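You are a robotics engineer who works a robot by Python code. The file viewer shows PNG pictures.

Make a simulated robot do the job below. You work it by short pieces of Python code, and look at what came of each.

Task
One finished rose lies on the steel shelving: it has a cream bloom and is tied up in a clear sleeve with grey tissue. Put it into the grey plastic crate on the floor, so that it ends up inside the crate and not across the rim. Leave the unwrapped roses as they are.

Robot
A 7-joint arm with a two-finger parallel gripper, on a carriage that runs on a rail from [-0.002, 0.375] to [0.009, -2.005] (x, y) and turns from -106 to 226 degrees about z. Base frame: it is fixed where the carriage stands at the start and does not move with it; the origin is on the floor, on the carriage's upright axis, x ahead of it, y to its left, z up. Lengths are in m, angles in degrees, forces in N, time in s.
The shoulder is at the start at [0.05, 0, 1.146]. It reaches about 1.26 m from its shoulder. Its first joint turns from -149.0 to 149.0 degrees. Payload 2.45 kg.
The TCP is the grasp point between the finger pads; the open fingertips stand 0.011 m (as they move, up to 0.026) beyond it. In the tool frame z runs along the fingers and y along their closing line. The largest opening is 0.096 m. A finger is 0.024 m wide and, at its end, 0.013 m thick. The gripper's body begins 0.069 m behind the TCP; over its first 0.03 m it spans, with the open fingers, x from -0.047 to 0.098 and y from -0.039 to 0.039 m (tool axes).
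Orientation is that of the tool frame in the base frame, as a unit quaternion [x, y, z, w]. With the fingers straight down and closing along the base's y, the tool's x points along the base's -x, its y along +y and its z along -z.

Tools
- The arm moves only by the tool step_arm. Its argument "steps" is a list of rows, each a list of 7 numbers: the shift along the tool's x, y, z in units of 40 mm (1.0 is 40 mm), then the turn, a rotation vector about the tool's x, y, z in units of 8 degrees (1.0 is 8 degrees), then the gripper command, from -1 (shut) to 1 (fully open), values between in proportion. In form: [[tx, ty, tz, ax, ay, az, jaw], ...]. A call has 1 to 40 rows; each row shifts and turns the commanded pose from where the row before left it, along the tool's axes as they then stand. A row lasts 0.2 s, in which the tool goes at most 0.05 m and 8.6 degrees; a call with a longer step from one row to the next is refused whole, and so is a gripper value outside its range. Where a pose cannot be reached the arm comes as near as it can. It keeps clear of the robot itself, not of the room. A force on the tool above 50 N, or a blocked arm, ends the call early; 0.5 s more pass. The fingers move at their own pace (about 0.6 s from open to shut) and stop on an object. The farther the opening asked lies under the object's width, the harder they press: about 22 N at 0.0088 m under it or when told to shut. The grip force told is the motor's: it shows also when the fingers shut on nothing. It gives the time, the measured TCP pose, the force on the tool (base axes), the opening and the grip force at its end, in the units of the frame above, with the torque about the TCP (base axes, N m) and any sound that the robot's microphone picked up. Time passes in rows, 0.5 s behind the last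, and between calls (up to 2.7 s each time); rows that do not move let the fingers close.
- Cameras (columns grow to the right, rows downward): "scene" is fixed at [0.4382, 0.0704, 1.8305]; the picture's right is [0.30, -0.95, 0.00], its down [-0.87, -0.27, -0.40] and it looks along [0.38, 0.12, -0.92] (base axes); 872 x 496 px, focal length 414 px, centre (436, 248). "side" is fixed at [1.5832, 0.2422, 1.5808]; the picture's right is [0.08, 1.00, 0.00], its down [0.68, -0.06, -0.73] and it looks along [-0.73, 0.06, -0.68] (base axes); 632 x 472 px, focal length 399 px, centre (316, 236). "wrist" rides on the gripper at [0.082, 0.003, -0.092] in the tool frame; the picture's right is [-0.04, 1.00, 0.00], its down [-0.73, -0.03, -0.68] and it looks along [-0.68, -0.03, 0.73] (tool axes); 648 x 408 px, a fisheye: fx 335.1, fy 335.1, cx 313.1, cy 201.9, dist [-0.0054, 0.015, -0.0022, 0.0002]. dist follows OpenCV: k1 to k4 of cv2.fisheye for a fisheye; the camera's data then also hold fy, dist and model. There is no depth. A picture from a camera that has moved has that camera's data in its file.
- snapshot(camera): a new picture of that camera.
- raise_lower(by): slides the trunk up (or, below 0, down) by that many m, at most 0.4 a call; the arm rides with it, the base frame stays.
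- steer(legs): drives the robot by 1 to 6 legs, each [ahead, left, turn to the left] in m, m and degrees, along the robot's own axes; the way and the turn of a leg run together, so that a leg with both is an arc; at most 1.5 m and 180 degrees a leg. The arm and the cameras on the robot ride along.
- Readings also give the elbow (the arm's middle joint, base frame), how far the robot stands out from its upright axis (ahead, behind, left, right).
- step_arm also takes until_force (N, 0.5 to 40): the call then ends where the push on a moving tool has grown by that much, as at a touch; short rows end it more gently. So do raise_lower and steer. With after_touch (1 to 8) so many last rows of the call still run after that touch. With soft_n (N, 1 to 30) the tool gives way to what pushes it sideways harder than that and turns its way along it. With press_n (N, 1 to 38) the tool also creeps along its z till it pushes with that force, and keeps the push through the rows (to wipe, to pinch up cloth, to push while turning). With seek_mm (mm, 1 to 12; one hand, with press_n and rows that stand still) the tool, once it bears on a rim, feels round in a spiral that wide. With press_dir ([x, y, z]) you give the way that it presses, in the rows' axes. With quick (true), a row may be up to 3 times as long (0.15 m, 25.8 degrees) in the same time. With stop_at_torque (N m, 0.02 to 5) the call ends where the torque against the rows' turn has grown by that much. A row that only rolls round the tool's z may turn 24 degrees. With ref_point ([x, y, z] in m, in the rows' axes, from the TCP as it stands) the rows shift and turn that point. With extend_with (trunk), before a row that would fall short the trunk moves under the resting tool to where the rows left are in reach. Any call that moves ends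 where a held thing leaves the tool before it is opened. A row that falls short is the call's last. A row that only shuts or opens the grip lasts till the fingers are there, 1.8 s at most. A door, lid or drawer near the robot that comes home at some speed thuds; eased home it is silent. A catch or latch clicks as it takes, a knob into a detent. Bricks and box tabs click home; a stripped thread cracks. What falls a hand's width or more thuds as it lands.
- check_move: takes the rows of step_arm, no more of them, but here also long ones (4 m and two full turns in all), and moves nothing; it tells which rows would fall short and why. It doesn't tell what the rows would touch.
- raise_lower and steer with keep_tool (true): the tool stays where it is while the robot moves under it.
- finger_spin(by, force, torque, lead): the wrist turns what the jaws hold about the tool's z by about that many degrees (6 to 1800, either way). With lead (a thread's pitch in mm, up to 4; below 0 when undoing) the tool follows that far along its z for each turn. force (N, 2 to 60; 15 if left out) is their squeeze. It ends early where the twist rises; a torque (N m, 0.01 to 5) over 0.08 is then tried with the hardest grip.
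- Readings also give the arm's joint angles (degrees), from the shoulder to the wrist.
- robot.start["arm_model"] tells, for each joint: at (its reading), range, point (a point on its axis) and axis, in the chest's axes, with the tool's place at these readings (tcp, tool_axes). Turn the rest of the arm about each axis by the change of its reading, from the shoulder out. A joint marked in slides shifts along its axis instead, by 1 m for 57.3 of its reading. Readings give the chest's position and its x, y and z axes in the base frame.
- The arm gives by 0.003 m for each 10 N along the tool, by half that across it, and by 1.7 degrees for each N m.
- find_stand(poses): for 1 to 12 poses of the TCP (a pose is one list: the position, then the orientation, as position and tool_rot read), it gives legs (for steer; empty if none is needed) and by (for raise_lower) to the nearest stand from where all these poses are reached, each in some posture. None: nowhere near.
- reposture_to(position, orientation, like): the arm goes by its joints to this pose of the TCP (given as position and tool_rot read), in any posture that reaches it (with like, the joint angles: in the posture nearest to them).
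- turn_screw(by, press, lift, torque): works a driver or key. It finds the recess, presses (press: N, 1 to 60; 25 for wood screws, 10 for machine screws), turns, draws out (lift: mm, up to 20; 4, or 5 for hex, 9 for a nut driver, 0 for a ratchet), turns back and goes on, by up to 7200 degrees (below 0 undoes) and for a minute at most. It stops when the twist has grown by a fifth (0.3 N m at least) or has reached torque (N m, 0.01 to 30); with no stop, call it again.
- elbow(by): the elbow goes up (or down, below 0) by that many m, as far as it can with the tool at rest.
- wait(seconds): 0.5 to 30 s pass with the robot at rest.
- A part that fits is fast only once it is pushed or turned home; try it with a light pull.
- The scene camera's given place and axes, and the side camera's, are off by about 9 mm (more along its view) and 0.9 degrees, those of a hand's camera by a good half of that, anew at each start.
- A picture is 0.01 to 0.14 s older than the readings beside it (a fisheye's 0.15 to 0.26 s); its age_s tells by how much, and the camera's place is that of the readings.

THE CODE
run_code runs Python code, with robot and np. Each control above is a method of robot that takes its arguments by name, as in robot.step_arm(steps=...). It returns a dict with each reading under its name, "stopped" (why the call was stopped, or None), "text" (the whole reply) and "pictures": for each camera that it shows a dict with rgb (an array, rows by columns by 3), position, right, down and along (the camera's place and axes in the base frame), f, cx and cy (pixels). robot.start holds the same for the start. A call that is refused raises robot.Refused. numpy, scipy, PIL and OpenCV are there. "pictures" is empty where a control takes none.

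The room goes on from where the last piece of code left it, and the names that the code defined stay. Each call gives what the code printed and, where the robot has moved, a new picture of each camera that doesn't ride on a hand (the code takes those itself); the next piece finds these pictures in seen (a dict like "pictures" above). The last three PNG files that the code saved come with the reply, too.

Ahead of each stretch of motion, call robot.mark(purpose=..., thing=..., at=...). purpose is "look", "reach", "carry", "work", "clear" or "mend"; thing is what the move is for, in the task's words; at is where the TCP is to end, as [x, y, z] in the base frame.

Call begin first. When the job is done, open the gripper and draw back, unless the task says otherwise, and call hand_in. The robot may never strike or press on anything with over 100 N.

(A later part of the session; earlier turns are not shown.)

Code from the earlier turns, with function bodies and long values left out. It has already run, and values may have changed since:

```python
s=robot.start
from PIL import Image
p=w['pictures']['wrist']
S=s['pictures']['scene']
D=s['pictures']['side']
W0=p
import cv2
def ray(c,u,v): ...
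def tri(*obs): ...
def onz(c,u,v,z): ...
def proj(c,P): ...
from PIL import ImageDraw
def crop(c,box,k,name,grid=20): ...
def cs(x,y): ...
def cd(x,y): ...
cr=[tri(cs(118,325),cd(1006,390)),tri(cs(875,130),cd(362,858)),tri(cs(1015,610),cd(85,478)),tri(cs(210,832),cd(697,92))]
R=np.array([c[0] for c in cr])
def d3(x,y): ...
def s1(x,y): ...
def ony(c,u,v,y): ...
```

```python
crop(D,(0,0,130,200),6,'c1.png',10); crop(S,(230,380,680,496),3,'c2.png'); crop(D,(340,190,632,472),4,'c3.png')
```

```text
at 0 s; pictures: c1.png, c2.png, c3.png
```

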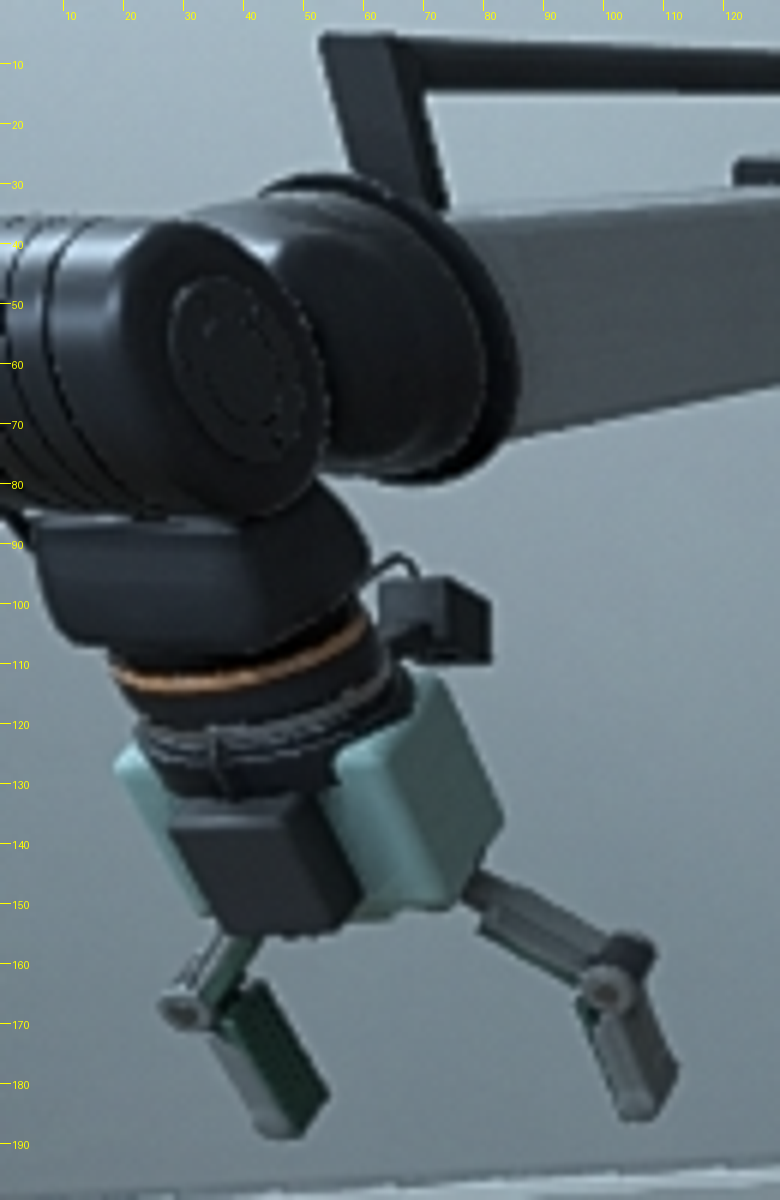

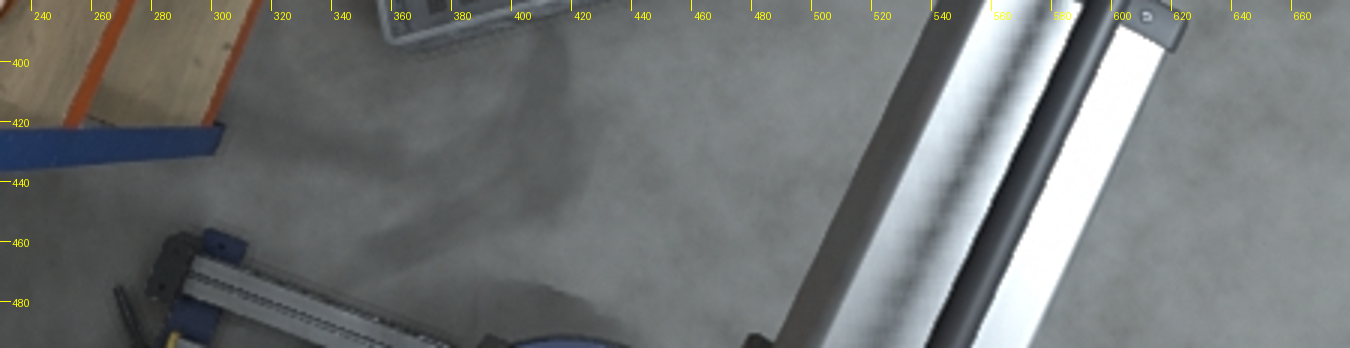

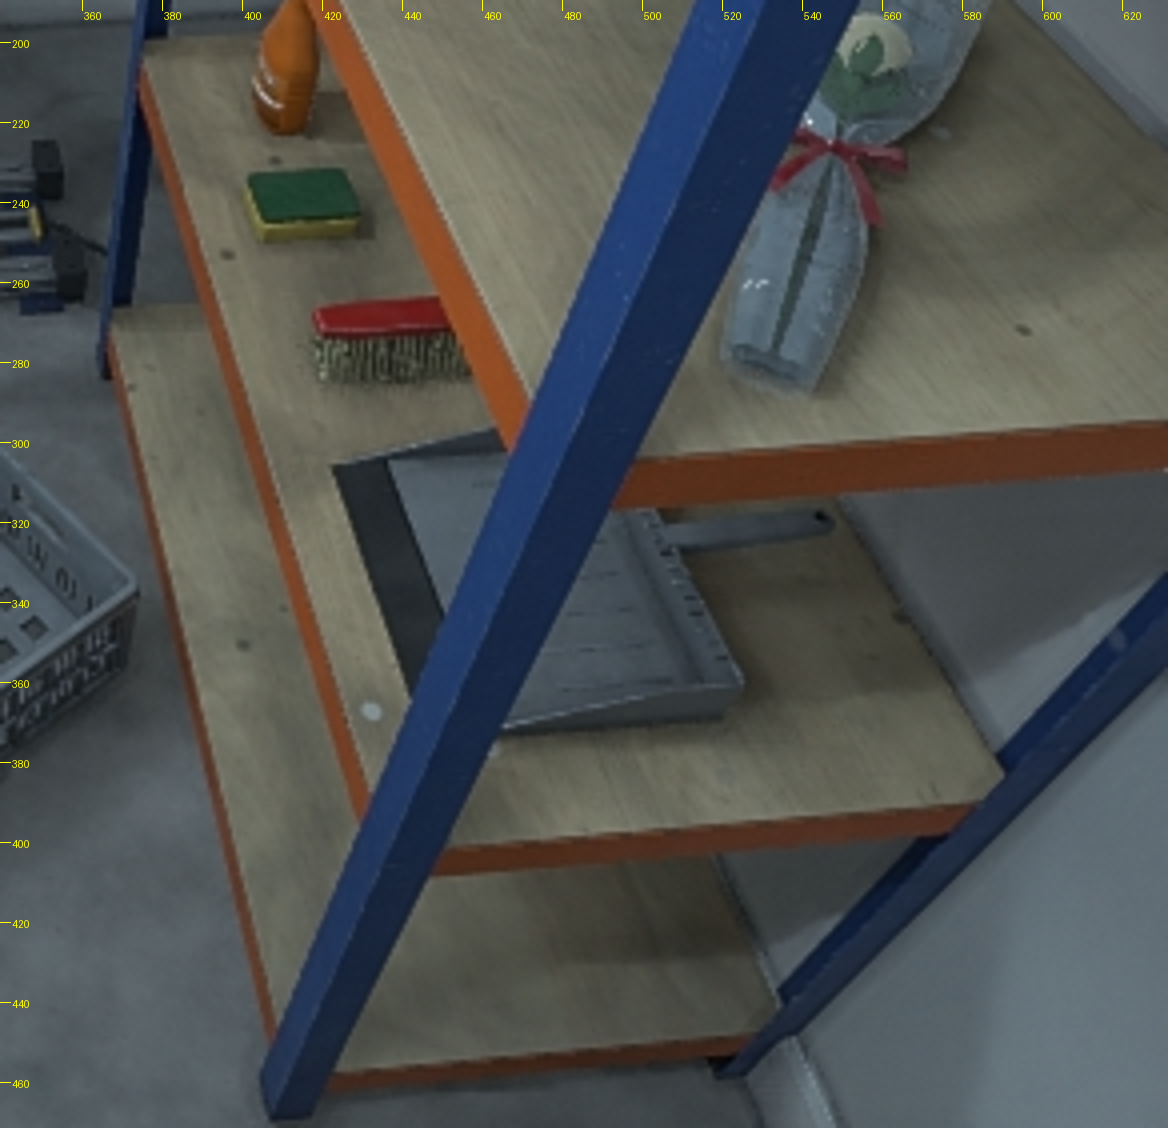

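```python
from scipy.optimize import least_squares
from scipy.spatial.transform import Rotation as Ro
def P_(cam,box,k): return lambda x,y:(cam,box[0]+x/k-.5,box[1]+y/k-.5)
sA=P_('S',(0,0),2); sB=P_('S',(340,0),4); sC=P_('S',(560,60),4); sR=P_('S',(110,50),5); sK=P_('S',(330,275),7)
dA=P_('D',(340,190),4); dB=P_('D',(350,0),4); dG=P_('D',(0,0),6); dR=P_('D',(470,150),6); dK=P_('D',(230,280),7)
wA=P_('W0',(380,0),4); wB=P_('W0',(100,0),3)
pts={
 'spot':([sB(18,808),dA(372,712),wA(861,252)],None),
 'pan1':([sA(624,503),dA(332,465)],None),
 'pan2':([sA(678,387),wA(882,292)],None),
 'k1':([sA(576,647),dA(227,254)],None),
 'k2':([sA(495,707),dA(275,160)],None),
 'k3':([sA(659,617),dA(243,645)],None),
 'k5':([sA(295,413),dB(678,680)],None),
 'k6':([sR(607,200),dR(755,735)],None),
 'k7':([sA(47,676),dB(576,451)],None),
 'st1':([sA(240,480),dB(635,607)],None),'st2':([sA(205,533),dB(596,561)],None),'st3':([sA(168,588),dB(561,520)],None),'st4':([sA(129,646),dB(528,481)],None),'st5':([sA(87,708),dB(498,443)],None),
 'up1':([sA(166,264),dB(485,48)],None),
 'beam':([sA(450,45),dB(575,238)],None),
 'knot':([sR(560,352),dR(470,460)],None),
 'h1':([sK(318,742),dK(686,316)],None),'h2':([sK(905,578),dK(222,626)],None),'h3':([sK(268,505),dK(829,469)],None),'h4':([sK(840,352),dK(355,808)],None),
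 'r1':([sK(122,328),dK(1003,390)],None),'r2':([sK(873,133),dK(362,856)],None),'r3':([sK(1012,608),dK(88,478)],None),'r4':([sK(212,829),dK(697,95)],None),
 'cross':([sC(580,866),wB(141,331)],0.),
 'cross2':([('S',699,361),wB(66,72)],0.),
 'leg1':([sB(471,801),wA(180,411)],0.),'leg2':([sB(975,940),wB(519,316)],0.),'leg3':([sB(1050,962),wB(454,320)],0.),'leg4':([sB(577,507),wA(123,757)],0.),
 'lab1':([sB(771,432),wA(147,964)],None),'lab2':([sB(791,361),wA(127,1045)],None),'stain':([sB(873,395),wB(850,777)],None),
 'pad':([sB(696,151),wA(243,1197)],None),
}
cams={'S':S,'D':D,'W0':W0}
tcp0=np.array(s['position']); R0=Ro.from_quat(s['tool_rot']).as_matrix()
poses={'W0':(tcp0,R0)}
def corr(name,x):
    c=dict(cams[name])
    if name=='S': dx=x[0:6]; Rt=np.eye(3)
    elif name=='D': dx=x[6:12]; Rt=np.eye(3)
    else: dx=x[12:18]; Rt=poses[name][1]
    Q=Ro.from_rotvec(Rt@dx[3:]).as_matrix()
    c['position']=np.array(c['position'])+Rt@dx[:3]
    for k in('right','down','along'): c[k]=Q@np.array(c[k])
    return c
def gripper_obs(g):
    a,b,c_,w=g
    T=lambda v:tcp0+R0@np.array(v)
    return [(T([-a,b,-c_]),dG(606,992)),(T([-a,-b,-c_]),dG(183,1012)),(T([a,b,-c_]),wA(519,951)),(T([a,-b,-c_]),wB(27,744)),(T([a,b,-c_]),sC(203,477)),
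            (T([w,.048,.011]),wA(212,606)),(T([-w,.048,.011]),wA(166,795)),(T([w,-.048,.011]),wB(247,480)),(T([-w,-.048,.011]),wB(295,610)),
            (T([w,-.048,.011]),dG(329,1097)),(T([-w,-.048,.011]),dG(305,1135))]
def solve(extra=None):
    names=list(pts)
    X0=[tri(*[(cams[c],u,v) for c,u,v in pts[n][0]])[0] for n in names]
    def f(x,show=False):
        C={n:corr(n,x) for n in cams}; r=[]
        for i,n in enumerate(names):
            P=x[22+3*i:25+3*i]; e=[proj(C[c],P)-(u,v) for c,u,v in pts[n][0]]
            r+=list(np.concatenate(e)/.5)
            if pts[n][1] is not None: r.append((P[2]-pts[n][1])/.003)
            if show: print(n,P.round(4),np.concatenate(e).round(1))
        for P,(c,u,v) in gripper_obs(x[18:22]):
            e=proj(C[c],P)-(u,v); r+=list(e/(2. if c[0]=='W' else .8))
            if show: print('grip',c,e.round(1))
        r+=list(x[0:3]/.007)+list(x[3:6]/.01)+list(x[6:9]/.007)+list(x[9:12]/.01)+list(x[12:15]/.004)+list(x[15:18]/.006)
        Z=lambda n:x[22+3*names.index(n)+2]
        for grp in (['k5','k6','k7'],['spot','k1','k2'],['h1','h2','h3','h4'],['r1','r2','r3','r4'],['st1','st2','st3','st4','st5'],['lab1','lab2','stain']):
            m=np.mean([Z(n) for n in grp]); r+=[(Z(n)-m)/.001 for n in grp]
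        r.append((Z('h1')-.006)/.005)
        return np.array(r)
    x0=np.concatenate([np.zeros(18),[.012,.062,.035,.011],np.ravel(X0)])
    o=least_squares(f,x0,loss='soft_l1',x_scale=.01)
    f(o.x,True); print(o.x[:22].round(4),o.cost)
    return o.x
xs=solve()
Sc,Dc=corr('S',xs),corr('D',xs)
```

```text
spot [1.0252 0.6132 0.5139] [ 0.4  0.   0.1 -0.1  0.3  0.1]
pan1 [0.8114 0.6434 0.519 ] [-0. -0. -0.  0.]
pan2 [1.0512 0.6474 0.5135] [-0.   0.1  0.   0.1]
k1 [0.5619 0.615  0.5143] [-0.1  0.  -0.1  0.2]
k2 [0.438  0.693  0.5144] [0.  0.1 0.1 0.2]
k3 [0.7171 0.6512 0.0876] [ 0.  0.  0. -0.]
k5 [0.6755 0.887  0.9396] [-0.   0.1  0.   0.2]
k6 [1.0632 0.872  0.9392] [-0.  -0.1 -0.   0. ]
k7 [0.3198 0.9615 0.9389] [-0.1 -0.1 -0.2 -0.2]
st1 [0.579  0.898  0.9406] [-0.1 -0.1 -0.1  0.1]
st2 [0.51   0.8973 0.9406] [-0.1 -0.1 -0.2  0.2]
st3 [0.442  0.8973 0.9404] [-0.1 -0.1 -0.2 -0. ]
st4 [0.3739 0.8969 0.9405] [-0.  -0.  -0.1 -0. ]
st5 [0.305  0.897  0.9407] [-0.1 -0.  -0.1  0.3]
up1 [0.642  0.6689 1.3427] [ 0.4  0.4  6.6 -1.3]
beam [0.9087 0.5948 1.3338] [-0.2 -0.2 -0.2  0.2]
knot [0.9443 0.8183 0.9689] [ 0.  0.  0. -0.]
h1 [0.5037 0.3695 0.0049] [ 0.2 -0.   0.1 -0.2]
h2 [0.7026 0.0633 0.0051] [-0.2  0.1 -0.1  0.2]
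h3 [0.6257 0.4488 0.0048] [ 0.4 -0.1  0.3 -0.4]
h4 [0.8236 0.1421 0.005 ] [-0.1  0.1 -0.1  0.1]
r1 [0.6767 0.5367 0.1556] [-0.   0.1  0.   0.2]
r2 [0.9223 0.1553 0.1557] [0.1 0.2 0.1 0.2]
r3 [0.6848 0.0018 0.1553] [ 0.  -0.2 -0.  -0.3]
r4 [0.4381 0.3828 0.1554] [ 0.3 -0.   0.3 -0.2]
cross [ 1.4044e+00 -9.1260e-01 -2.0000e-04] [-0.1 -0.2 -0.2 -0.1]
cross2 [ 1.0023 -0.9161  0.    ] [-0.4  0.1 -0.3  0.2]
leg1 [ 1.4401e+00  2.8990e-01 -5.0000e-04] [ 0.3 -0.   0.3 -0.1]
leg2 [ 1.4414 -0.3435 -0.    ] [0.1 0.1 0.1 0.1]
leg3 [ 1.4406e+00 -4.3410e-01 -1.0000e-04] [ 0.1  0.   0.1 -0. ]
leg4 [1.9181e+00 2.8800e-01 5.0000e-04] [-0.4 -0.  -0.4  0. ]
lab1 [1.437  0.066  0.7424] [ 0.1 -0.1  0.  -0.1]
lab2 [1.5158 0.0674 0.7425] [-0.1 -0.2 -0.1 -0.2]
stain [ 1.5008 -0.0076  0.7422] [ 0.5  0.   0.3 -0. ]
pad [1.7209 0.2008 0.7469] [-0.2  0.2 -0.1  0.2]
grip D [-0.2  0. ]
grip D [0.3 0.4]
grip W0 [-0.1  0.3]
grip W0 [-0.4  0.2]
grip S [-0.3 -0. ]
grip W0 [-1.4 -0.3]
grip W0 [ 0.3 -1.7]
grip W0 [1.3 0.1]
grip W0 [0.3 0.6]
grip D [ 0.4 -0.9]
grip D [-0.6 -0. ]
[-0.0028 -0.0006 -0.0087 -0.0007  0.0177  0.0101 -0.0028 -0.0024 -0.0027
 -0.0093  0.0057 -0.003  -0.0005  0.0038  0.0007 -0.0028  0.0001  0.0002
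  0.0124  0.061   0.0346  0.0117] 27.56663647021245
at 0 s; pictures: none, as the robot has not moved
```

```python
pts.pop('up1')
import io,contextlib
with contextlib.redirect_stdout(io.StringIO()) as b: xs=solve()
print(b.getvalue()[-330:])
Sc,Dc=corr('S',xs),corr('D',xs); C={'S':Sc,'D':Dc,'W0':corr('W0',xs)}
o=lambda t:(C[t[0]],t[1],t[2])
T=lambda *a:tri(*[o(t) for t in a])
for n in ['k5','k6','k7','knot','r1','r2','r3','r4','h1','beam']: print(n,T(*pts[n][0]))
zs=0.939
print('front edge',[onz(*o(t),zs) for t in (sR(1085,290),sR(815,790),sA(320,845),dB(148,437),dB(492,1160))])
print('far edge',[onz(*o(t),zs) for t in (sR(465,68),sR(1060,215),dB(595,1220),dB(1128,1180))])
print('back',[onz(*o(t),zs) for t in (dB(640,420),dB(1128,910))])
for y in (0.595,0.6):
  print('upper beam',y,'top',[ony(*o(t),y) for t in (dB(390,0),dB(830,330),sR(355,0),sR(0,480))],'bottom',[ony(*o(t),y) for t in (dB(300,22),dB(783,450),sR(503,0),sR(0,710))])
print('far upright',[ony(*o(t),.595) for t in (dB(430,1320),dB(960,0),dA(262,1075),sA(580,0),sA(606,0))])
print('near upright',[ony(*o(t),.595) for t in (sA(0,850),sA(0,908),sA(600,845),sA(600,862))])
print('tail',T(sR(905,240),dR(300,790)),T(sR(868,192),dR(440,835)))
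print('bloom',T(sR(370,450),dR(530,310)))
print('stem end',T(sR(845,222),dR(385,768)))
print('ribbon',T(sR(643,260),dR(537,575)),T(sR(690,325),dR(380,520)),T(sR(515,322),dR(578,478)))
for z in (.95,.96,.97): print('sleeve',z,[onz(*o(t),z) for t in (sR(180,648),sR(120,550),dR(718,215),dR(570,155))])
print('white',T(('S',217,269),('D',424,151)))
# arm
am=s['arm_model']; ch=np.array(s['chest position']); sh=ch+am['point'][1]; wc=ch+am['point'][5]; ax=np.array(am['axis'][2]); sd=np.array(am['axis'][1]); up=np.cross(sd,ax)
def armc(P): return np.round([(P-wc)@ax,(P-wc)@sd,(P-wc)@up],3)
print(up)
def onarm(t,off=0):
    o_,d=ray(*o(t)); return armc(o_+d*((wc-o_)@sd+off)/(d@sd))
for t in (dG(322,35),dG(385,33),dG(420,42),dG(430,92),dG(779,48),dG(779,95),dG(320,175),dG(420,485),dG(60,218),dG(779,385)): print(t,onarm(t),onarm(t,-.012))
print('bracket',[armc(T(a,b)[0]) for a,b in ((sC(510,437),dG(385,33)),(sC(578,458),dG(322,35)))],T(sC(510,437),dG(385,33)))
print('hub',armc(T(sC(490,165),dG(238,370))[0]))
```

```text
]
grip S [-0.2  0. ]
grip W0 [-1.4 -0.2]
grip W0 [ 0.3 -1.7]
grip W0 [1.4 0.1]
grip W0 [0.3 0.6]
grip D [ 0.4 -0.9]
grip D [-0.6  0. ]
[-0.0021 -0.0007 -0.0086 -0.0008  0.0185  0.0103 -0.0046 -0.004  -0.0026
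 -0.0082  0.0049 -0.0032 -0.0005  0.0038  0.0006 -0.0027  0.0008 -0.
  0.0125  0.0609  0.0347  0.0117] 12.342819998337264

k5 (array([0.6751, 0.8852, 0.9412]), [0.0001, 0.0001])
k6 (array([1.0621, 0.871 , 0.9397]), [0.0001, 0.0001])
k7 (array([0.3194, 0.9613, 0.9385]), [0.0, 0.0])
knot (array([0.9435, 0.8172, 0.9696]), [0.0001, 0.0001])
r1 (array([0.6763, 0.5364, 0.1569]), [0.0003, 0.0003])
r2 (array([0.922 , 0.1554, 0.1572]), [0.0002, 0.0002])
r3 (array([0.6837, 0.0015, 0.1515]), [0.0002, 0.0002])
r4 (array([0.437 , 0.3828, 0.153 ]), [0.0011, 0.0011])
h1 (array([0.5026, 0.3697, 0.0023]), [0.0004, 0.0004])
beam (array([0.9078, 0.5935, 1.3343]), [0.0001, 0.0001])
front edge [array([1.0852, 0.5945, 0.939 ]), array([0.7651, 0.5955, 0.939 ]), array([0.2646, 0.5917, 0.939 ]), array([0.2557, 0.596 , 0.939 ]), array([1.0841, 0.5955, 0.939 ])]
far edge [array([1.1246, 0.9964, 0.939 ]), array([1.1288, 0.6286, 0.939 ]), array([1.1256, 0.632 , 0.939 ]), array([1.1256, 0.9081, 0.939 ])]
back [array([0.2671, 1.0423, 0.939 ]), array([0.933 , 1.0417, 0.939 ])]
upper beam 0.595 top [array([0.641 , 0.595 , 1.3651]), array([1.0861, 0.595 , 1.3664]), array([0.8066, 0.595 , 1.3649]), array([0.6253, 0.595 , 1.3629])] bottom [array([0.4982, 0.595 , 1.3222]), array([1.087 , 0.595 , 1.3251]), array([0.8539, 0.595 , 1.3246]), array([0.5755, 0.595 , 1.3225])]
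upper beam 0.6 top [array([0.6278, 0.6   , 1.3621]), array([1.0792, 0.6   , 1.3635]), array([0.8101, 0.6   , 1.3605]), array([0.6271, 0.6   , 1.3586])] bottom [array([0.4831, 0.6   , 1.3186]), array([1.0801, 0.6   , 1.3216]), array([0.8578, 0.6   , 1.3199]), array([0.5769, 0.6   , 1.3177])]
far upright [array([1.0871, 0.595 , 0.8005]), array([1.0846, 0.595 , 1.4614]), array([ 1.0886,  0.595 , -0.0271]), array([1.0903, 0.595 , 1.2454]), array([1.1314, 0.595 , 1.2165])]
near upright [array([0.2614, 0.595 , 1.2566]), array([0.2251, 0.595 , 1.2309]), array([0.2608, 0.595 , 0.0307]), array([ 0.2271,  0.595 , -0.0159])]
tail (array([1.0792, 0.6942, 0.9492]), [0.0006, 0.0006]) (array([1.1037, 0.7293, 0.9499]), [0.0009, 0.0009])
bloom (array([0.8609, 0.8822, 0.9702]), [0.0033, 0.0033])
stem end (array([1.0761, 0.725 , 0.9546]), [0.0018, 0.0018])
ribbon (array([1.0091, 0.805 , 0.9724]), [0.0013, 0.0013]) (array([0.9778, 0.7611, 0.9737]), [0.002, 0.002]) (array([0.9556, 0.8528, 0.9673]), [0.0011, 0.0011])
sleeve 0.95 [array([0.7367, 0.923 , 0.95  ]), array([0.7774, 0.9844, 0.95  ]), array([0.7774, 1.0258, 0.95  ]), array([0.727 , 0.9862, 0.95  ])]
sleeve 0.96 [array([0.7333, 0.9132, 0.96  ]), array([0.7735, 0.9739, 0.96  ]), array([0.7902, 1.0133, 0.96  ]), array([0.7405, 0.9743, 0.96  ])]
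sleeve 0.97 [array([0.7298, 0.9034, 0.97  ]), array([0.7695, 0.9634, 0.97  ]), array([0.8029, 1.0008, 0.97  ]), array([0.7541, 0.9624, 0.97  ])]
white (array([0.5808, 0.6337, 0.9583]), [0.0017, 0.0017])
[-0.23835192  0.04409256  0.97017355]
('D', 53.166666666666664, 5.333333333333333) [-0.117 -0.     0.073] [-0.1   -0.012  0.073]
('D', 63.66666666666667, 5.0) [-0.144 -0.     0.074] [-0.127 -0.012  0.074]
('D', 69.5, 6.5) [-0.159 -0.     0.072] [-0.141 -0.012  0.072]
('D', 71.16666666666667, 14.833333333333334) [-0.158 -0.     0.059] [-0.14  -0.012  0.059]
('D', 129.33333333333334, 7.5) [-0.369 -0.     0.073] [-0.346 -0.012  0.073]
('D', 129.33333333333334, 15.333333333333334) [-0.363 -0.     0.058] [-0.34  -0.012  0.058]
('D', 52.833333333333336, 28.666666666666668) [-0.101 -0.     0.039] [-0.084 -0.012  0.039]
('D', 69.5, 80.33333333333333) [-0.108 -0.    -0.044] [-0.091 -0.012 -0.041]
('D', 9.5, 35.833333333333336) [-0.003 -0.     0.032] [ 0.011 -0.012  0.032]
('D', 129.33333333333334, 63.66666666666667) [-0.323 -0.    -0.037] [-0.301 -0.012 -0.035]
bracket [array([-0.128, -0.011,  0.074]), array([-0.126,  0.008,  0.073])] (array([ 0.7858, -0.1245,  1.4077]), [0.0002, 0.0002])
hub [ 0.001 -0.036 -0.001]
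at 0 s; pictures: none, as the robot has not moved
```

```python
def ori(yaw): # yaw: heading of the tool's x axis (deg), fingers straight down
    return Ro.from_euler('z',yaw-180,degrees=True)*Ro.from_quat([0,1,0,0])
def pose(p,yaw): return [float(v) for v in list(p)+list(ori(yaw).as_quat())]
g=[0.9435,0.8172,0.968]
print(robot.find_stand(poses=[pose(g,144),pose([g[0],g[1],1.02],144)])['text'])
print(robot.find_stand(poses=[pose(g,144),pose([g[0],g[1],1.02],144),pose([0.691,0.252,0.035],123)])['text'])
def onx(c,u,v,x):
    o,d=ray(c,u,v);return (o+d*(x-o[0])/d[0]).round(4)
for x in (.12,.16,.2): print('chest',[onx(Dc,u,v,x) for u,v in((281,104),(187,108),(281,84),(182,86))])
print('housing',[onarm(('D',u,v),off) for u,v,off in((195,22,-.045),(220,21,-.045),(222,48,-.045),(196,54,-.045))])
print('collar',[armc(T(a,b)[0]) for a,b in ((('S',556,352),('D',155,26.5)),(('S',625,386),('D',121.5,26)))])
```

```text
legs: None
by: None
legs: None
by: None
chest [array([0.12  , 0.2219, 0.9123]), array([ 0.12  , -0.1301,  0.9132]), array([0.12  , 0.2271, 0.9887]), array([ 0.12  , -0.1291,  0.9966])]
chest [array([0.16  , 0.2223, 0.9305]), array([ 0.16  , -0.12  ,  0.9314]), array([0.16  , 0.2274, 1.0049]), array([ 0.16  , -0.119 ,  1.0126])]
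chest [array([0.2   , 0.2228, 0.9488]), array([ 0.2   , -0.1099,  0.9496]), array([0.2   , 0.2277, 1.0211]), array([ 0.2   , -0.1089,  1.0285])]
housing [array([-0.639, -0.045,  0.042]), array([-0.87 , -0.045,  0.042]), array([-0.866, -0.045, -0.039]), array([-0.618, -0.045, -0.039])]
collar [array([-0.387, -0.047,  0.036]), array([-0.386,  0.037,  0.036])]
at 0 s; pictures: scene, side
```

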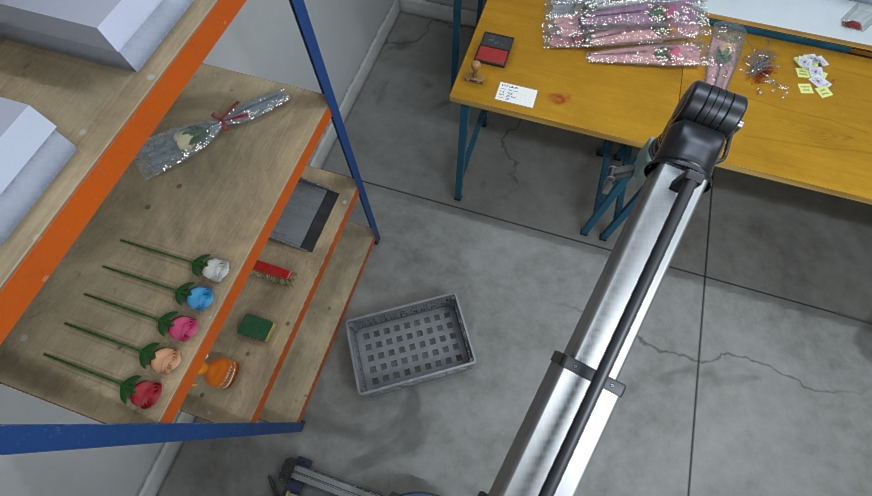

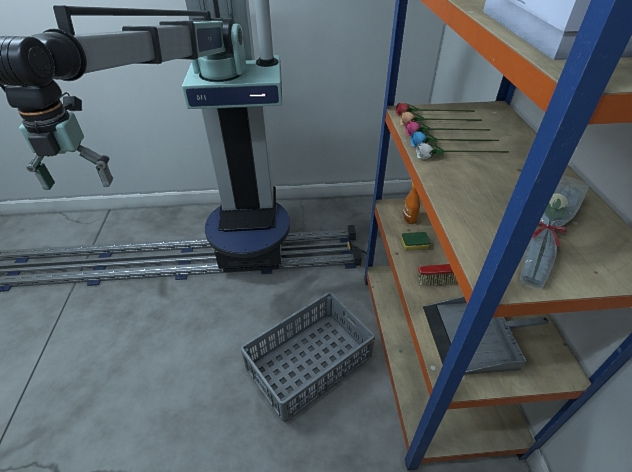

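```python
def rows_from(p0,R0_,wps):
    rows=[];p=np.array(p0,float);R=R0_
    for q,Rq,j in wps:
        d=R.inv().apply(np.array(q)-p)/.04; a=np.degrees((R.inv()*Rq).as_rotvec())/8
        rows.append([float(v) for v in (*d,*a,j)]); p=np.array(q,float);R=Rq
    return rows
Rs=Ro.from_quat(s['tool_rot'])
for yc in (0.30,0.33,0.35,0.37):
  for dz in (0.0,0.12):
    sft=np.array([0,-yc,dz])
    r=robot.check_move(steps=rows_from(tcp0,Rs,[(np.array([g[0],g[1],1.02])+sft,ori(144),1),(np.array(g)+sft,ori(144),1),(np.array([.87,.4,1.02])+sft,ori(125),1),(np.array([.691,.252,.8])+sft,ori(123),1),(np.array([.691,.252,.035])+sft,ori(123),1)]))
    print(yc,dz,r['text'])
for q in ([.9,.75,.97],[.85,.75,.97],[.8,.7,.97],[.691,.252,.035]):
    print(q,robot.find_stand(poses=[pose(q,144)])['text'])
```

```text
0.3 0.0 would fall short: row 5 (row 5: joint 2, 3, 4 at its end (1 is at the shoulder); short by 0.062 m and 0.0 degrees; the last pose is in reach with the trunk moved by -0.2 m; with extend_with the robot looks for a place from which the rows are in reach)
0.3 0.12 every row is in reach
0.33 0.0 would fall short: row 5 (row 5: joint 2, 3, 4 at its end (1 is at the shoulder); short by 0.064 m and 0.0 degrees; the last pose is in reach with the trunk moved by -0.2 m; with extend_with the robot looks for a place from which the rows are in reach)
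0.33 0.12 every row is in reach
0.35 0.0 would fall short: row 5 (row 5: joint 2, 3, 4 at its end (1 is at the shoulder); short by 0.066 m and 0.0 degrees; the last pose is in reach with the trunk moved by -0.2 m; with extend_with the robot looks for a place from which the rows are in reach)
0.35 0.12 every row is in reach
0.37 0.0 would fall short: row 5 (row 5: joint 2, 3, 4 at its end (1 is at the shoulder); short by 0.068 m and 0.0 degrees; the last pose is in reach with the trunk moved by -0.2 m; with extend_with the robot looks for a place from which the rows are in reach)
0.37 0.12 every row is in reach
[0.9, 0.75, 0.97] legs: [[-0.0018, 0.3726, 0.0]]
by: 0.0
[0.85, 0.75, 0.97] legs: [[-0.0018, 0.3726, 0.0]]
by: 0.0
[0.8, 0.7, 0.97] legs: [[-0.0017, 0.3697, 0.0]]
by: 0.0
[0.691, 0.252, 0.035] legs: []
by: -0.5
at 0 s; pictures: scene, side
```

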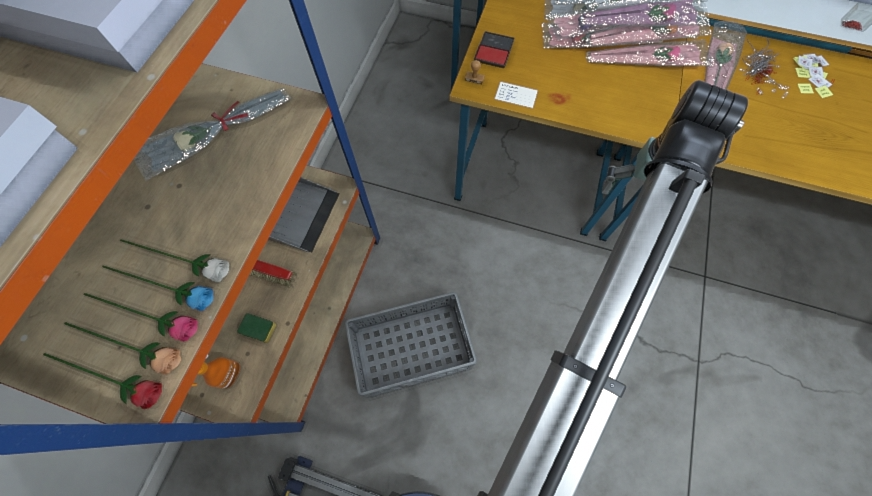

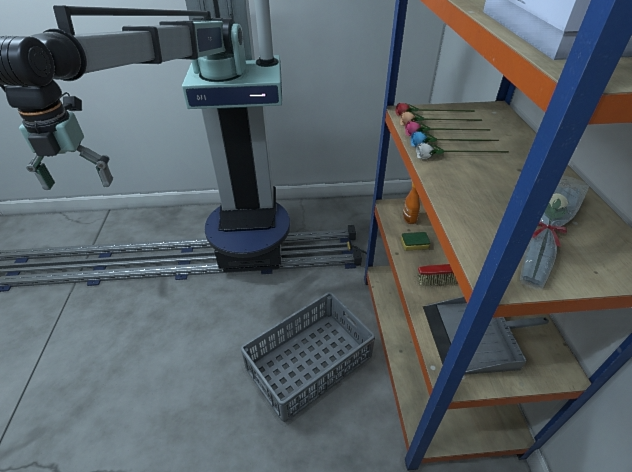

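```python
robot.mark(purpose='reach',thing='finished rose in the clear sleeve',at=[0.9435,0.8172,0.968])
r=robot.steer(legs=[[0,0.33,0]]); print(r['text'])
if not r['stopped']:
    r=robot.raise_lower(by=-0.12); print(r['text'])
w=robot.snapshot(camera='wrist'); W1=w['pictures']['wrist']; Image.fromarray(W1['rgb']).save('w1.png')
```

```text
time_s: 2.4
position: [0.9232, 0.1699, 1.1529]
tool_rot: [-0.001, 1.0, 0.0, 0.0]
ft_force: [-0.6, -0.3, 0.6]
wrist_torque: [-0.02, -0.01, 0.0]
finger_gap: 0.096
finger_force: 0.1
joint angles: [10.5, 104.0, 11.1, 15.0, 0.0, -104.0, -10.5]
elbow: [0.8252, 0.1861, 1.3412]
trunk travel left (down, up): [-0.651, 0.059]
robot x, y, heading: [-0.0008, 0.3278, 0.3]
stands out: [0.97, 0.267, 0.332, 2.543]
chest position: [-0.0014, 0.3284, 1.1443]
chest axes: [[1.0, 0.0038, 0.0], [-0.0038, 1.0, -0.0001], [0.0, 0.0001, 1.0]]
time_s: 4.3
position: [0.9227, 0.1705, 1.0325]
tool_rot: [-0.001, 1.0, 0.0, 0.0]
ft_force: [1.0, 0.5, -0.3]
wrist_torque: [-0.01, -0.04, 0.0]
finger_gap: 0.096
finger_force: 0.0
joint angles: [10.5, 104.0, 11.1, 14.9, 0.0, -104.0, -10.5]
elbow: [0.8271, 0.1901, 1.2276]
trunk travel left (down, up): [-0.531, 0.179]
robot x, y, heading: [-0.0008, 0.3283, 0.3]
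stands out: [0.97, 0.267, 0.332, 2.543]
chest position: [-0.0018, 0.3275, 1.028]
chest axes: [[1.0, 0.0038, 0.0001], [-0.0038, 1.0, 0.0], [-0.0001, 0.0, 1.0]]
at 4 s; pictures: scene, side, w1.png
```

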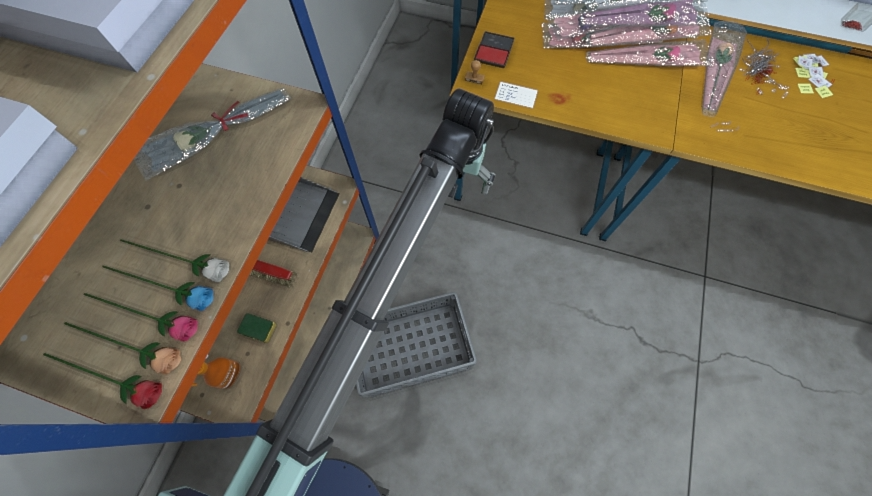

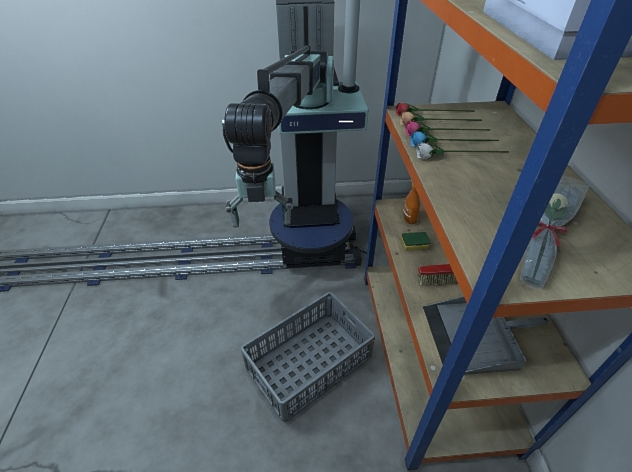

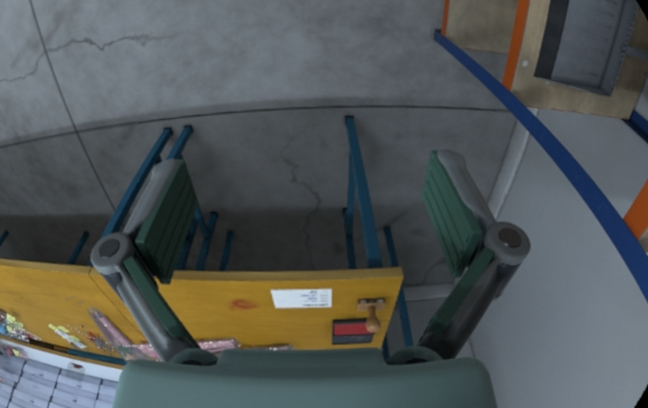

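```python
from scipy.spatial.transform import Slerp
def prof(n,ramp=3):
    v=np.minimum(1,np.minimum(np.arange(1,n+1),np.arange(n,0,-1))/(ramp+1.)); return np.cumsum(v)/v.sum()
def line(r,q,Rq,n,jaw,ramp=3,rot_end=1.):
    p0=np.array(r['position']);Ra=Ro.from_quat(r['tool_rot']);sl=Slerp([0,1],Ro.concatenate([Ra,Rq]))
    return rows_from(p0,Ra,[(p0+(np.array(q)-p0)*t,sl(min(1,t/rot_end)),jaw) for t in prof(n,ramp)])
rows=line(r,[0.9435,0.8172,1.015],ori(144),19,1,rot_end=.85)
ck=robot.check_move(steps=rows)['text']; print(ck,max(np.linalg.norm(x[:3])*.04 for x in rows))
if ck.startswith('every'):
    r=robot.step_arm(steps=rows); print(r['text'])
    W2=robot.snapshot(camera='wrist')['pictures']['wrist']; crop(W2,(0,0,648,408),2,'w2.png',40)
```

```text
every row is in reach 0.04045443907193629
time_s: 8.5
position: [0.9408, 0.8159, 1.0117]
tool_rot: [0.31, 0.951, -0.001, 0.0]
ft_force: [-0.2, 0.1, -0.4]
wrist_torque: [0.0, 0.04, 0.02]
finger_gap: 0.096
finger_force: 0.0
joint angles: [-28.4, 101.2, 16.0, 17.1, -0.1, -101.2, 64.7]
elbow: [0.8574, 0.77, 1.2099]
joints allow a turn about the tool's z of: [100.0, -230.0]
trunk travel left (down, up): [-0.531, 0.179]
robot x, y, heading: [-0.0008, 0.3283, 0.3]
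stands out: [0.995, 0.267, 0.561, 2.543]
chest position: [-0.0017, 0.3276, 1.0283]
chest axes: [[1.0, 0.0038, 0.0], [-0.0038, 1.0, -0.0001], [0.0, 0.0001, 1.0]]
at 8 s; pictures: scene, side, w2.png
```

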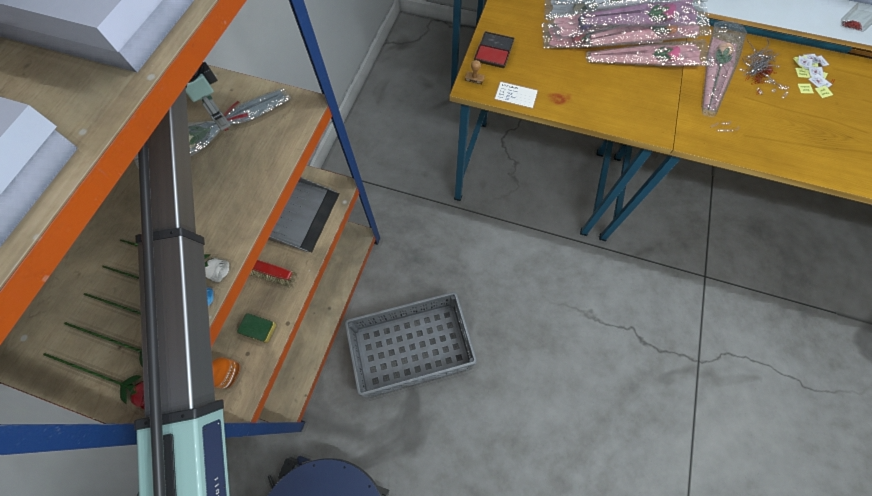

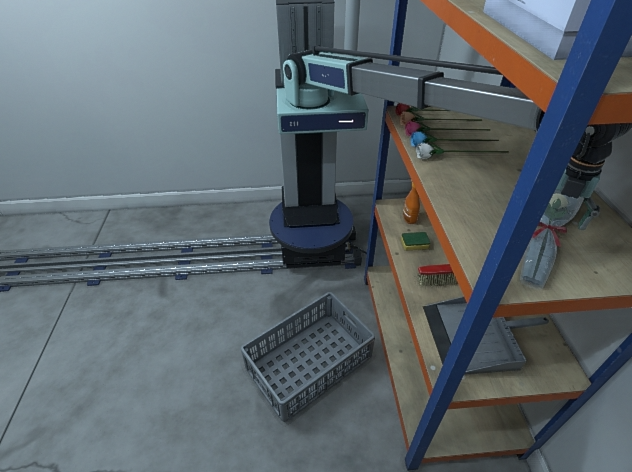

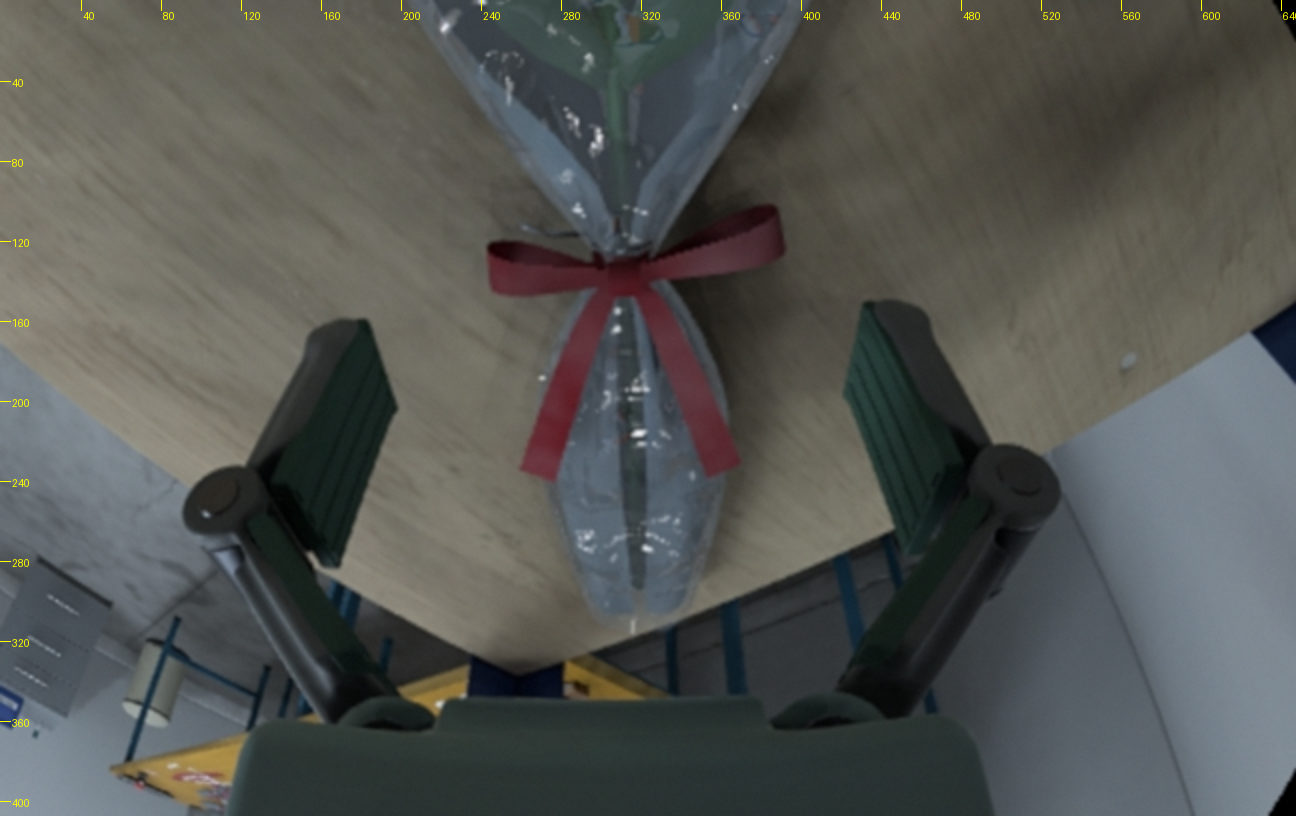

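```python
def reg(name,pic,r):
    cams[name]=pic; poses[name]=(np.array(r['position']),Ro.from_quat(r['tool_rot']).as_matrix()); C[name]=corr(name,xs); return P_(name,(0,0),2)
w2=reg('W2',W2,r)
print('knot',T(w2(624,275),sR(560,352),dR(470,460)),T(w2(624,275),sR(560,352)),T(w2(624,275),dR(470,460)))
print('rib ends',T(w2(722,470),sR(643,260),dR(537,575)),T(w2(538,474),sR(690,325),dR(380,520)))
print('stem end',T(w2(638,588),sR(845,222),dR(385,768)))
print('spot',T(w2(1128,361),sR(532,125)))
print('corner',onz(*o(w2(520,675)),.94))
for z in (.955,.96,.965): print(z,'neck',onz(*o(w2(596,262)),z),onz(*o(w2(654,262)),z),'stem',onz(*o(w2(618,90)),z),onz(*o(w2(638,588)),z),'tail',onz(*o(w2(590,612)),z),onz(*o(w2(690,612)),z))
print('tcp px',proj(C['W2'],r['position']),[proj(C['W2'],[*r['position'][:2],z]) for z in (.97,.96)])
crop(seen['scene'],(150,50,310,180),7,'c1.png');crop(seen['side'],(480,120,632,300),6,'c2.png');crop(W2,(220,60,410,320),4,'c3.png')
```

```text
knot (array([0.9437, 0.8181, 0.969 ]), [0.0009, 0.0002, 0.0009]) (array([0.9445, 0.8186, 0.9683]), [0.0001, 0.0001]) (array([0.9436, 0.8182, 0.9691]), [0.0009, 0.0009])
rib ends (array([1.0094, 0.8034, 0.9741]), [0.0012, 0.0018, 0.0017]) (array([0.9779, 0.7603, 0.9745]), [0.0006, 0.002, 0.0021])
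stem end (array([1.0749, 0.7243, 0.9542]), [0.0023, 0.0028, 0.0014])
spot (array([1.1003, 0.9408, 0.9382]), [0.0014, 0.0014])
corner [1.1275 0.5938 0.94  ]
0.955 neck [0.9434 0.8103 0.955 ] [0.9526 0.8219 0.955 ] stem [0.9116 0.8431 0.955 ] [1.0711 0.7247 0.955 ] tail [1.0742 0.6955 0.955 ] [1.1022 0.7297 0.955 ]
0.96 neck [0.9413 0.8124 0.96  ] [0.9502 0.8235 0.96  ] stem [0.9106 0.8441 0.96  ] [1.0646 0.7296 0.96  ] tail [1.0676 0.7014 0.96  ] [1.0946 0.7345 0.96  ]
0.965 neck [0.9391 0.8144 0.965 ] [0.9477 0.8252 0.965 ] stem [0.9095 0.845  0.965 ] [1.0582 0.7345 0.965 ] tail [1.061  0.7073 0.965 ] [1.0871 0.7393 0.965 ]
tcp px [299.31409051 196.71414377] [array([301.95387131, 136.64139307]), array([302.45415473, 125.98482299])]
at 8 s; pictures: c1.png, c2.png, c3.png
```

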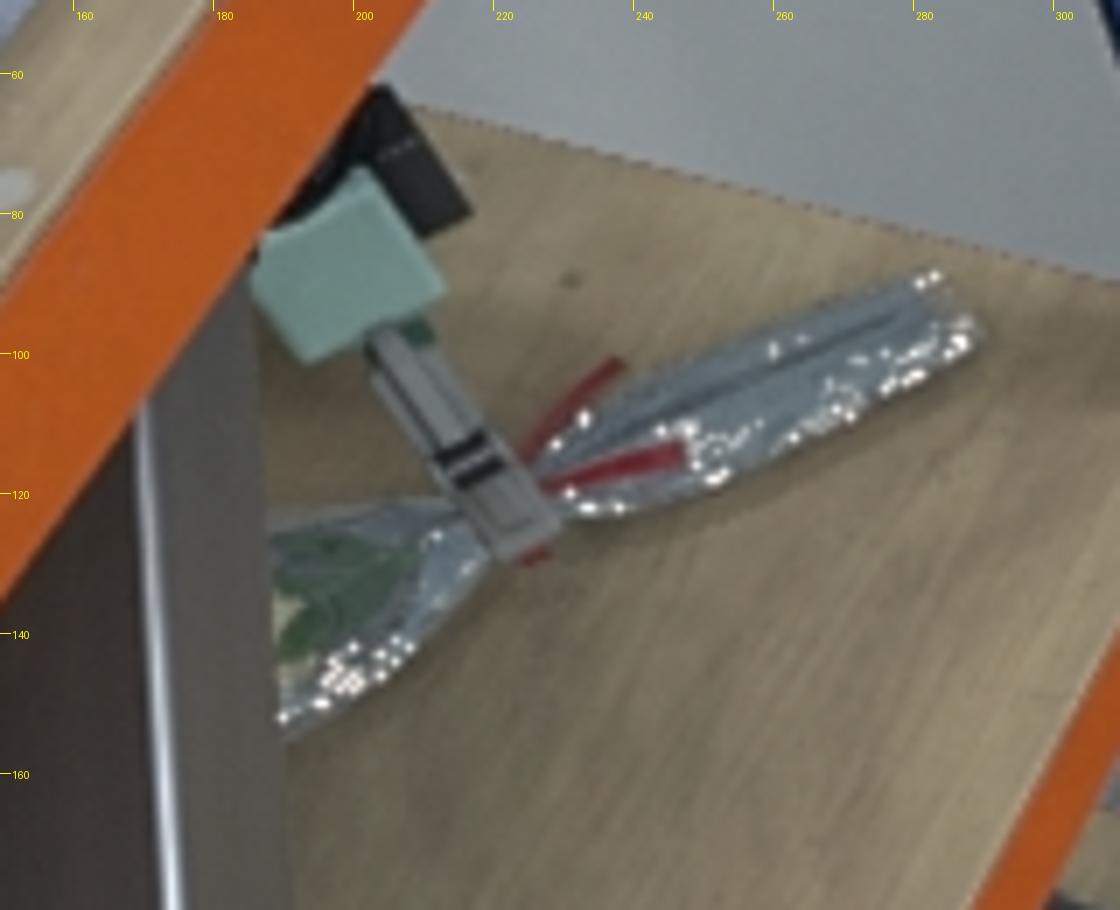

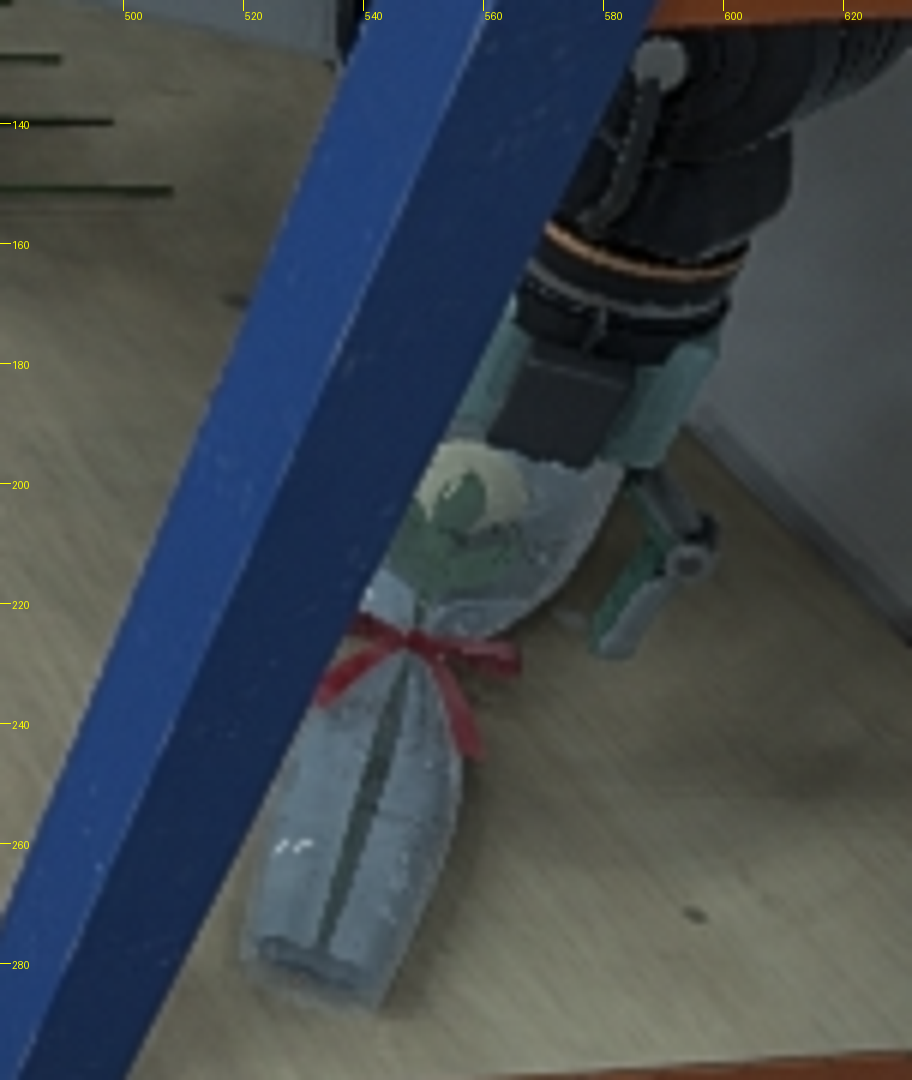

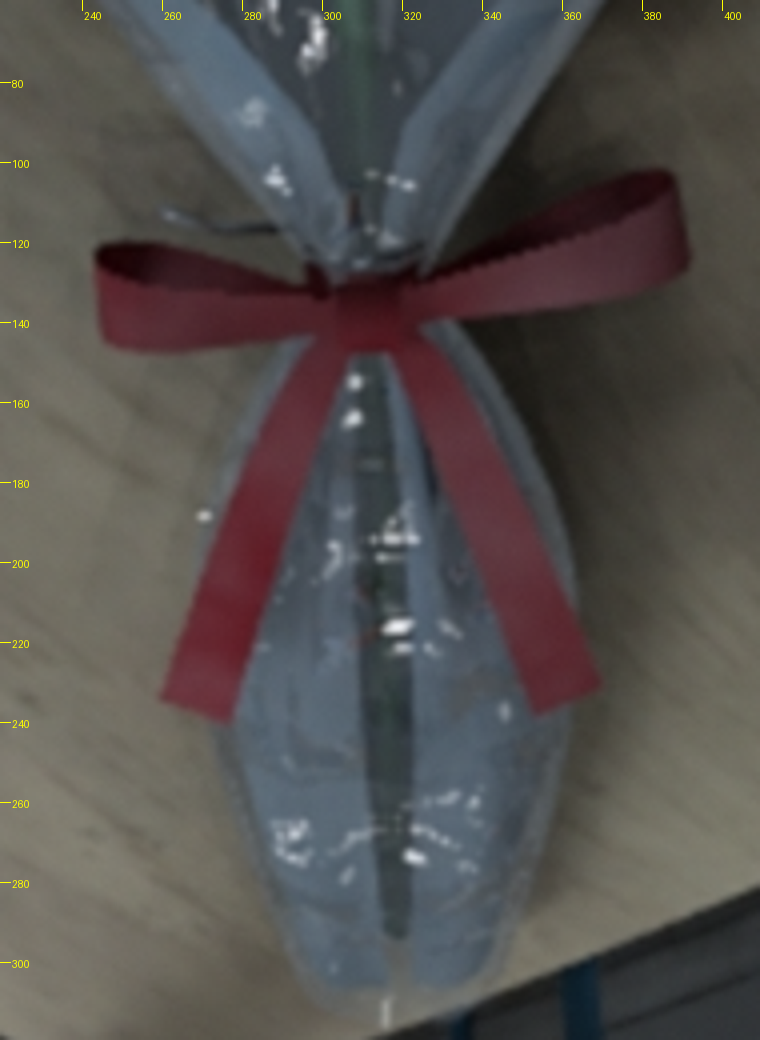

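```python
robot.mark(purpose='reach',thing='finished rose, at its tie',at=[0.9442,0.8182,0.970])
rows=line(r,[0.9442,0.8182,0.970],ori(143.7),4,1,ramp=1)
for k,j in enumerate((.95,.9,.8,.7)): rows[k][6]=j
r=robot.step_arm(steps=rows+[[0,0,0,0,0,0,-1],[0,0,0,0,0,0,-1]]); print(r['text'])
W3=robot.snapshot(camera='wrist')['pictures']['wrist']; crop(W3,(0,0,648,408),2,'w3.png',40)
```

```text
time_s: 9.9
position: [0.9436, 0.8179, 0.9855]
tool_rot: [0.309, 0.951, 0.0, -0.003]
ft_force: [1.1, -1.0, 24.0]
mean force: [0.3, -1.96, 23.08]
wrist_torque: [0.01, 0.29, 0.0]
finger_gap: 0.085
finger_force: 22.2
joint angles: [-28.4, 99.5, 16.0, 17.1, 0.2, -99.9, 64.7]
elbow: [0.8599, 0.7705, 1.1797]
joints allow a turn about the tool's z of: [100.0, -230.0]
trunk travel left (down, up): [-0.531, 0.179]
robot x, y, heading: [-0.0008, 0.3283, 0.3]
stands out: [0.999, 0.267, 0.562, 2.543]
chest position: [-0.0027, 0.3272, 1.0272]
chest axes: [[1.0, 0.0037, 0.0019], [-0.0037, 1.0, 0.0012], [-0.0019, -0.0012, 1.0]]
at 10 s; pictures: scene, side, w3.png
```

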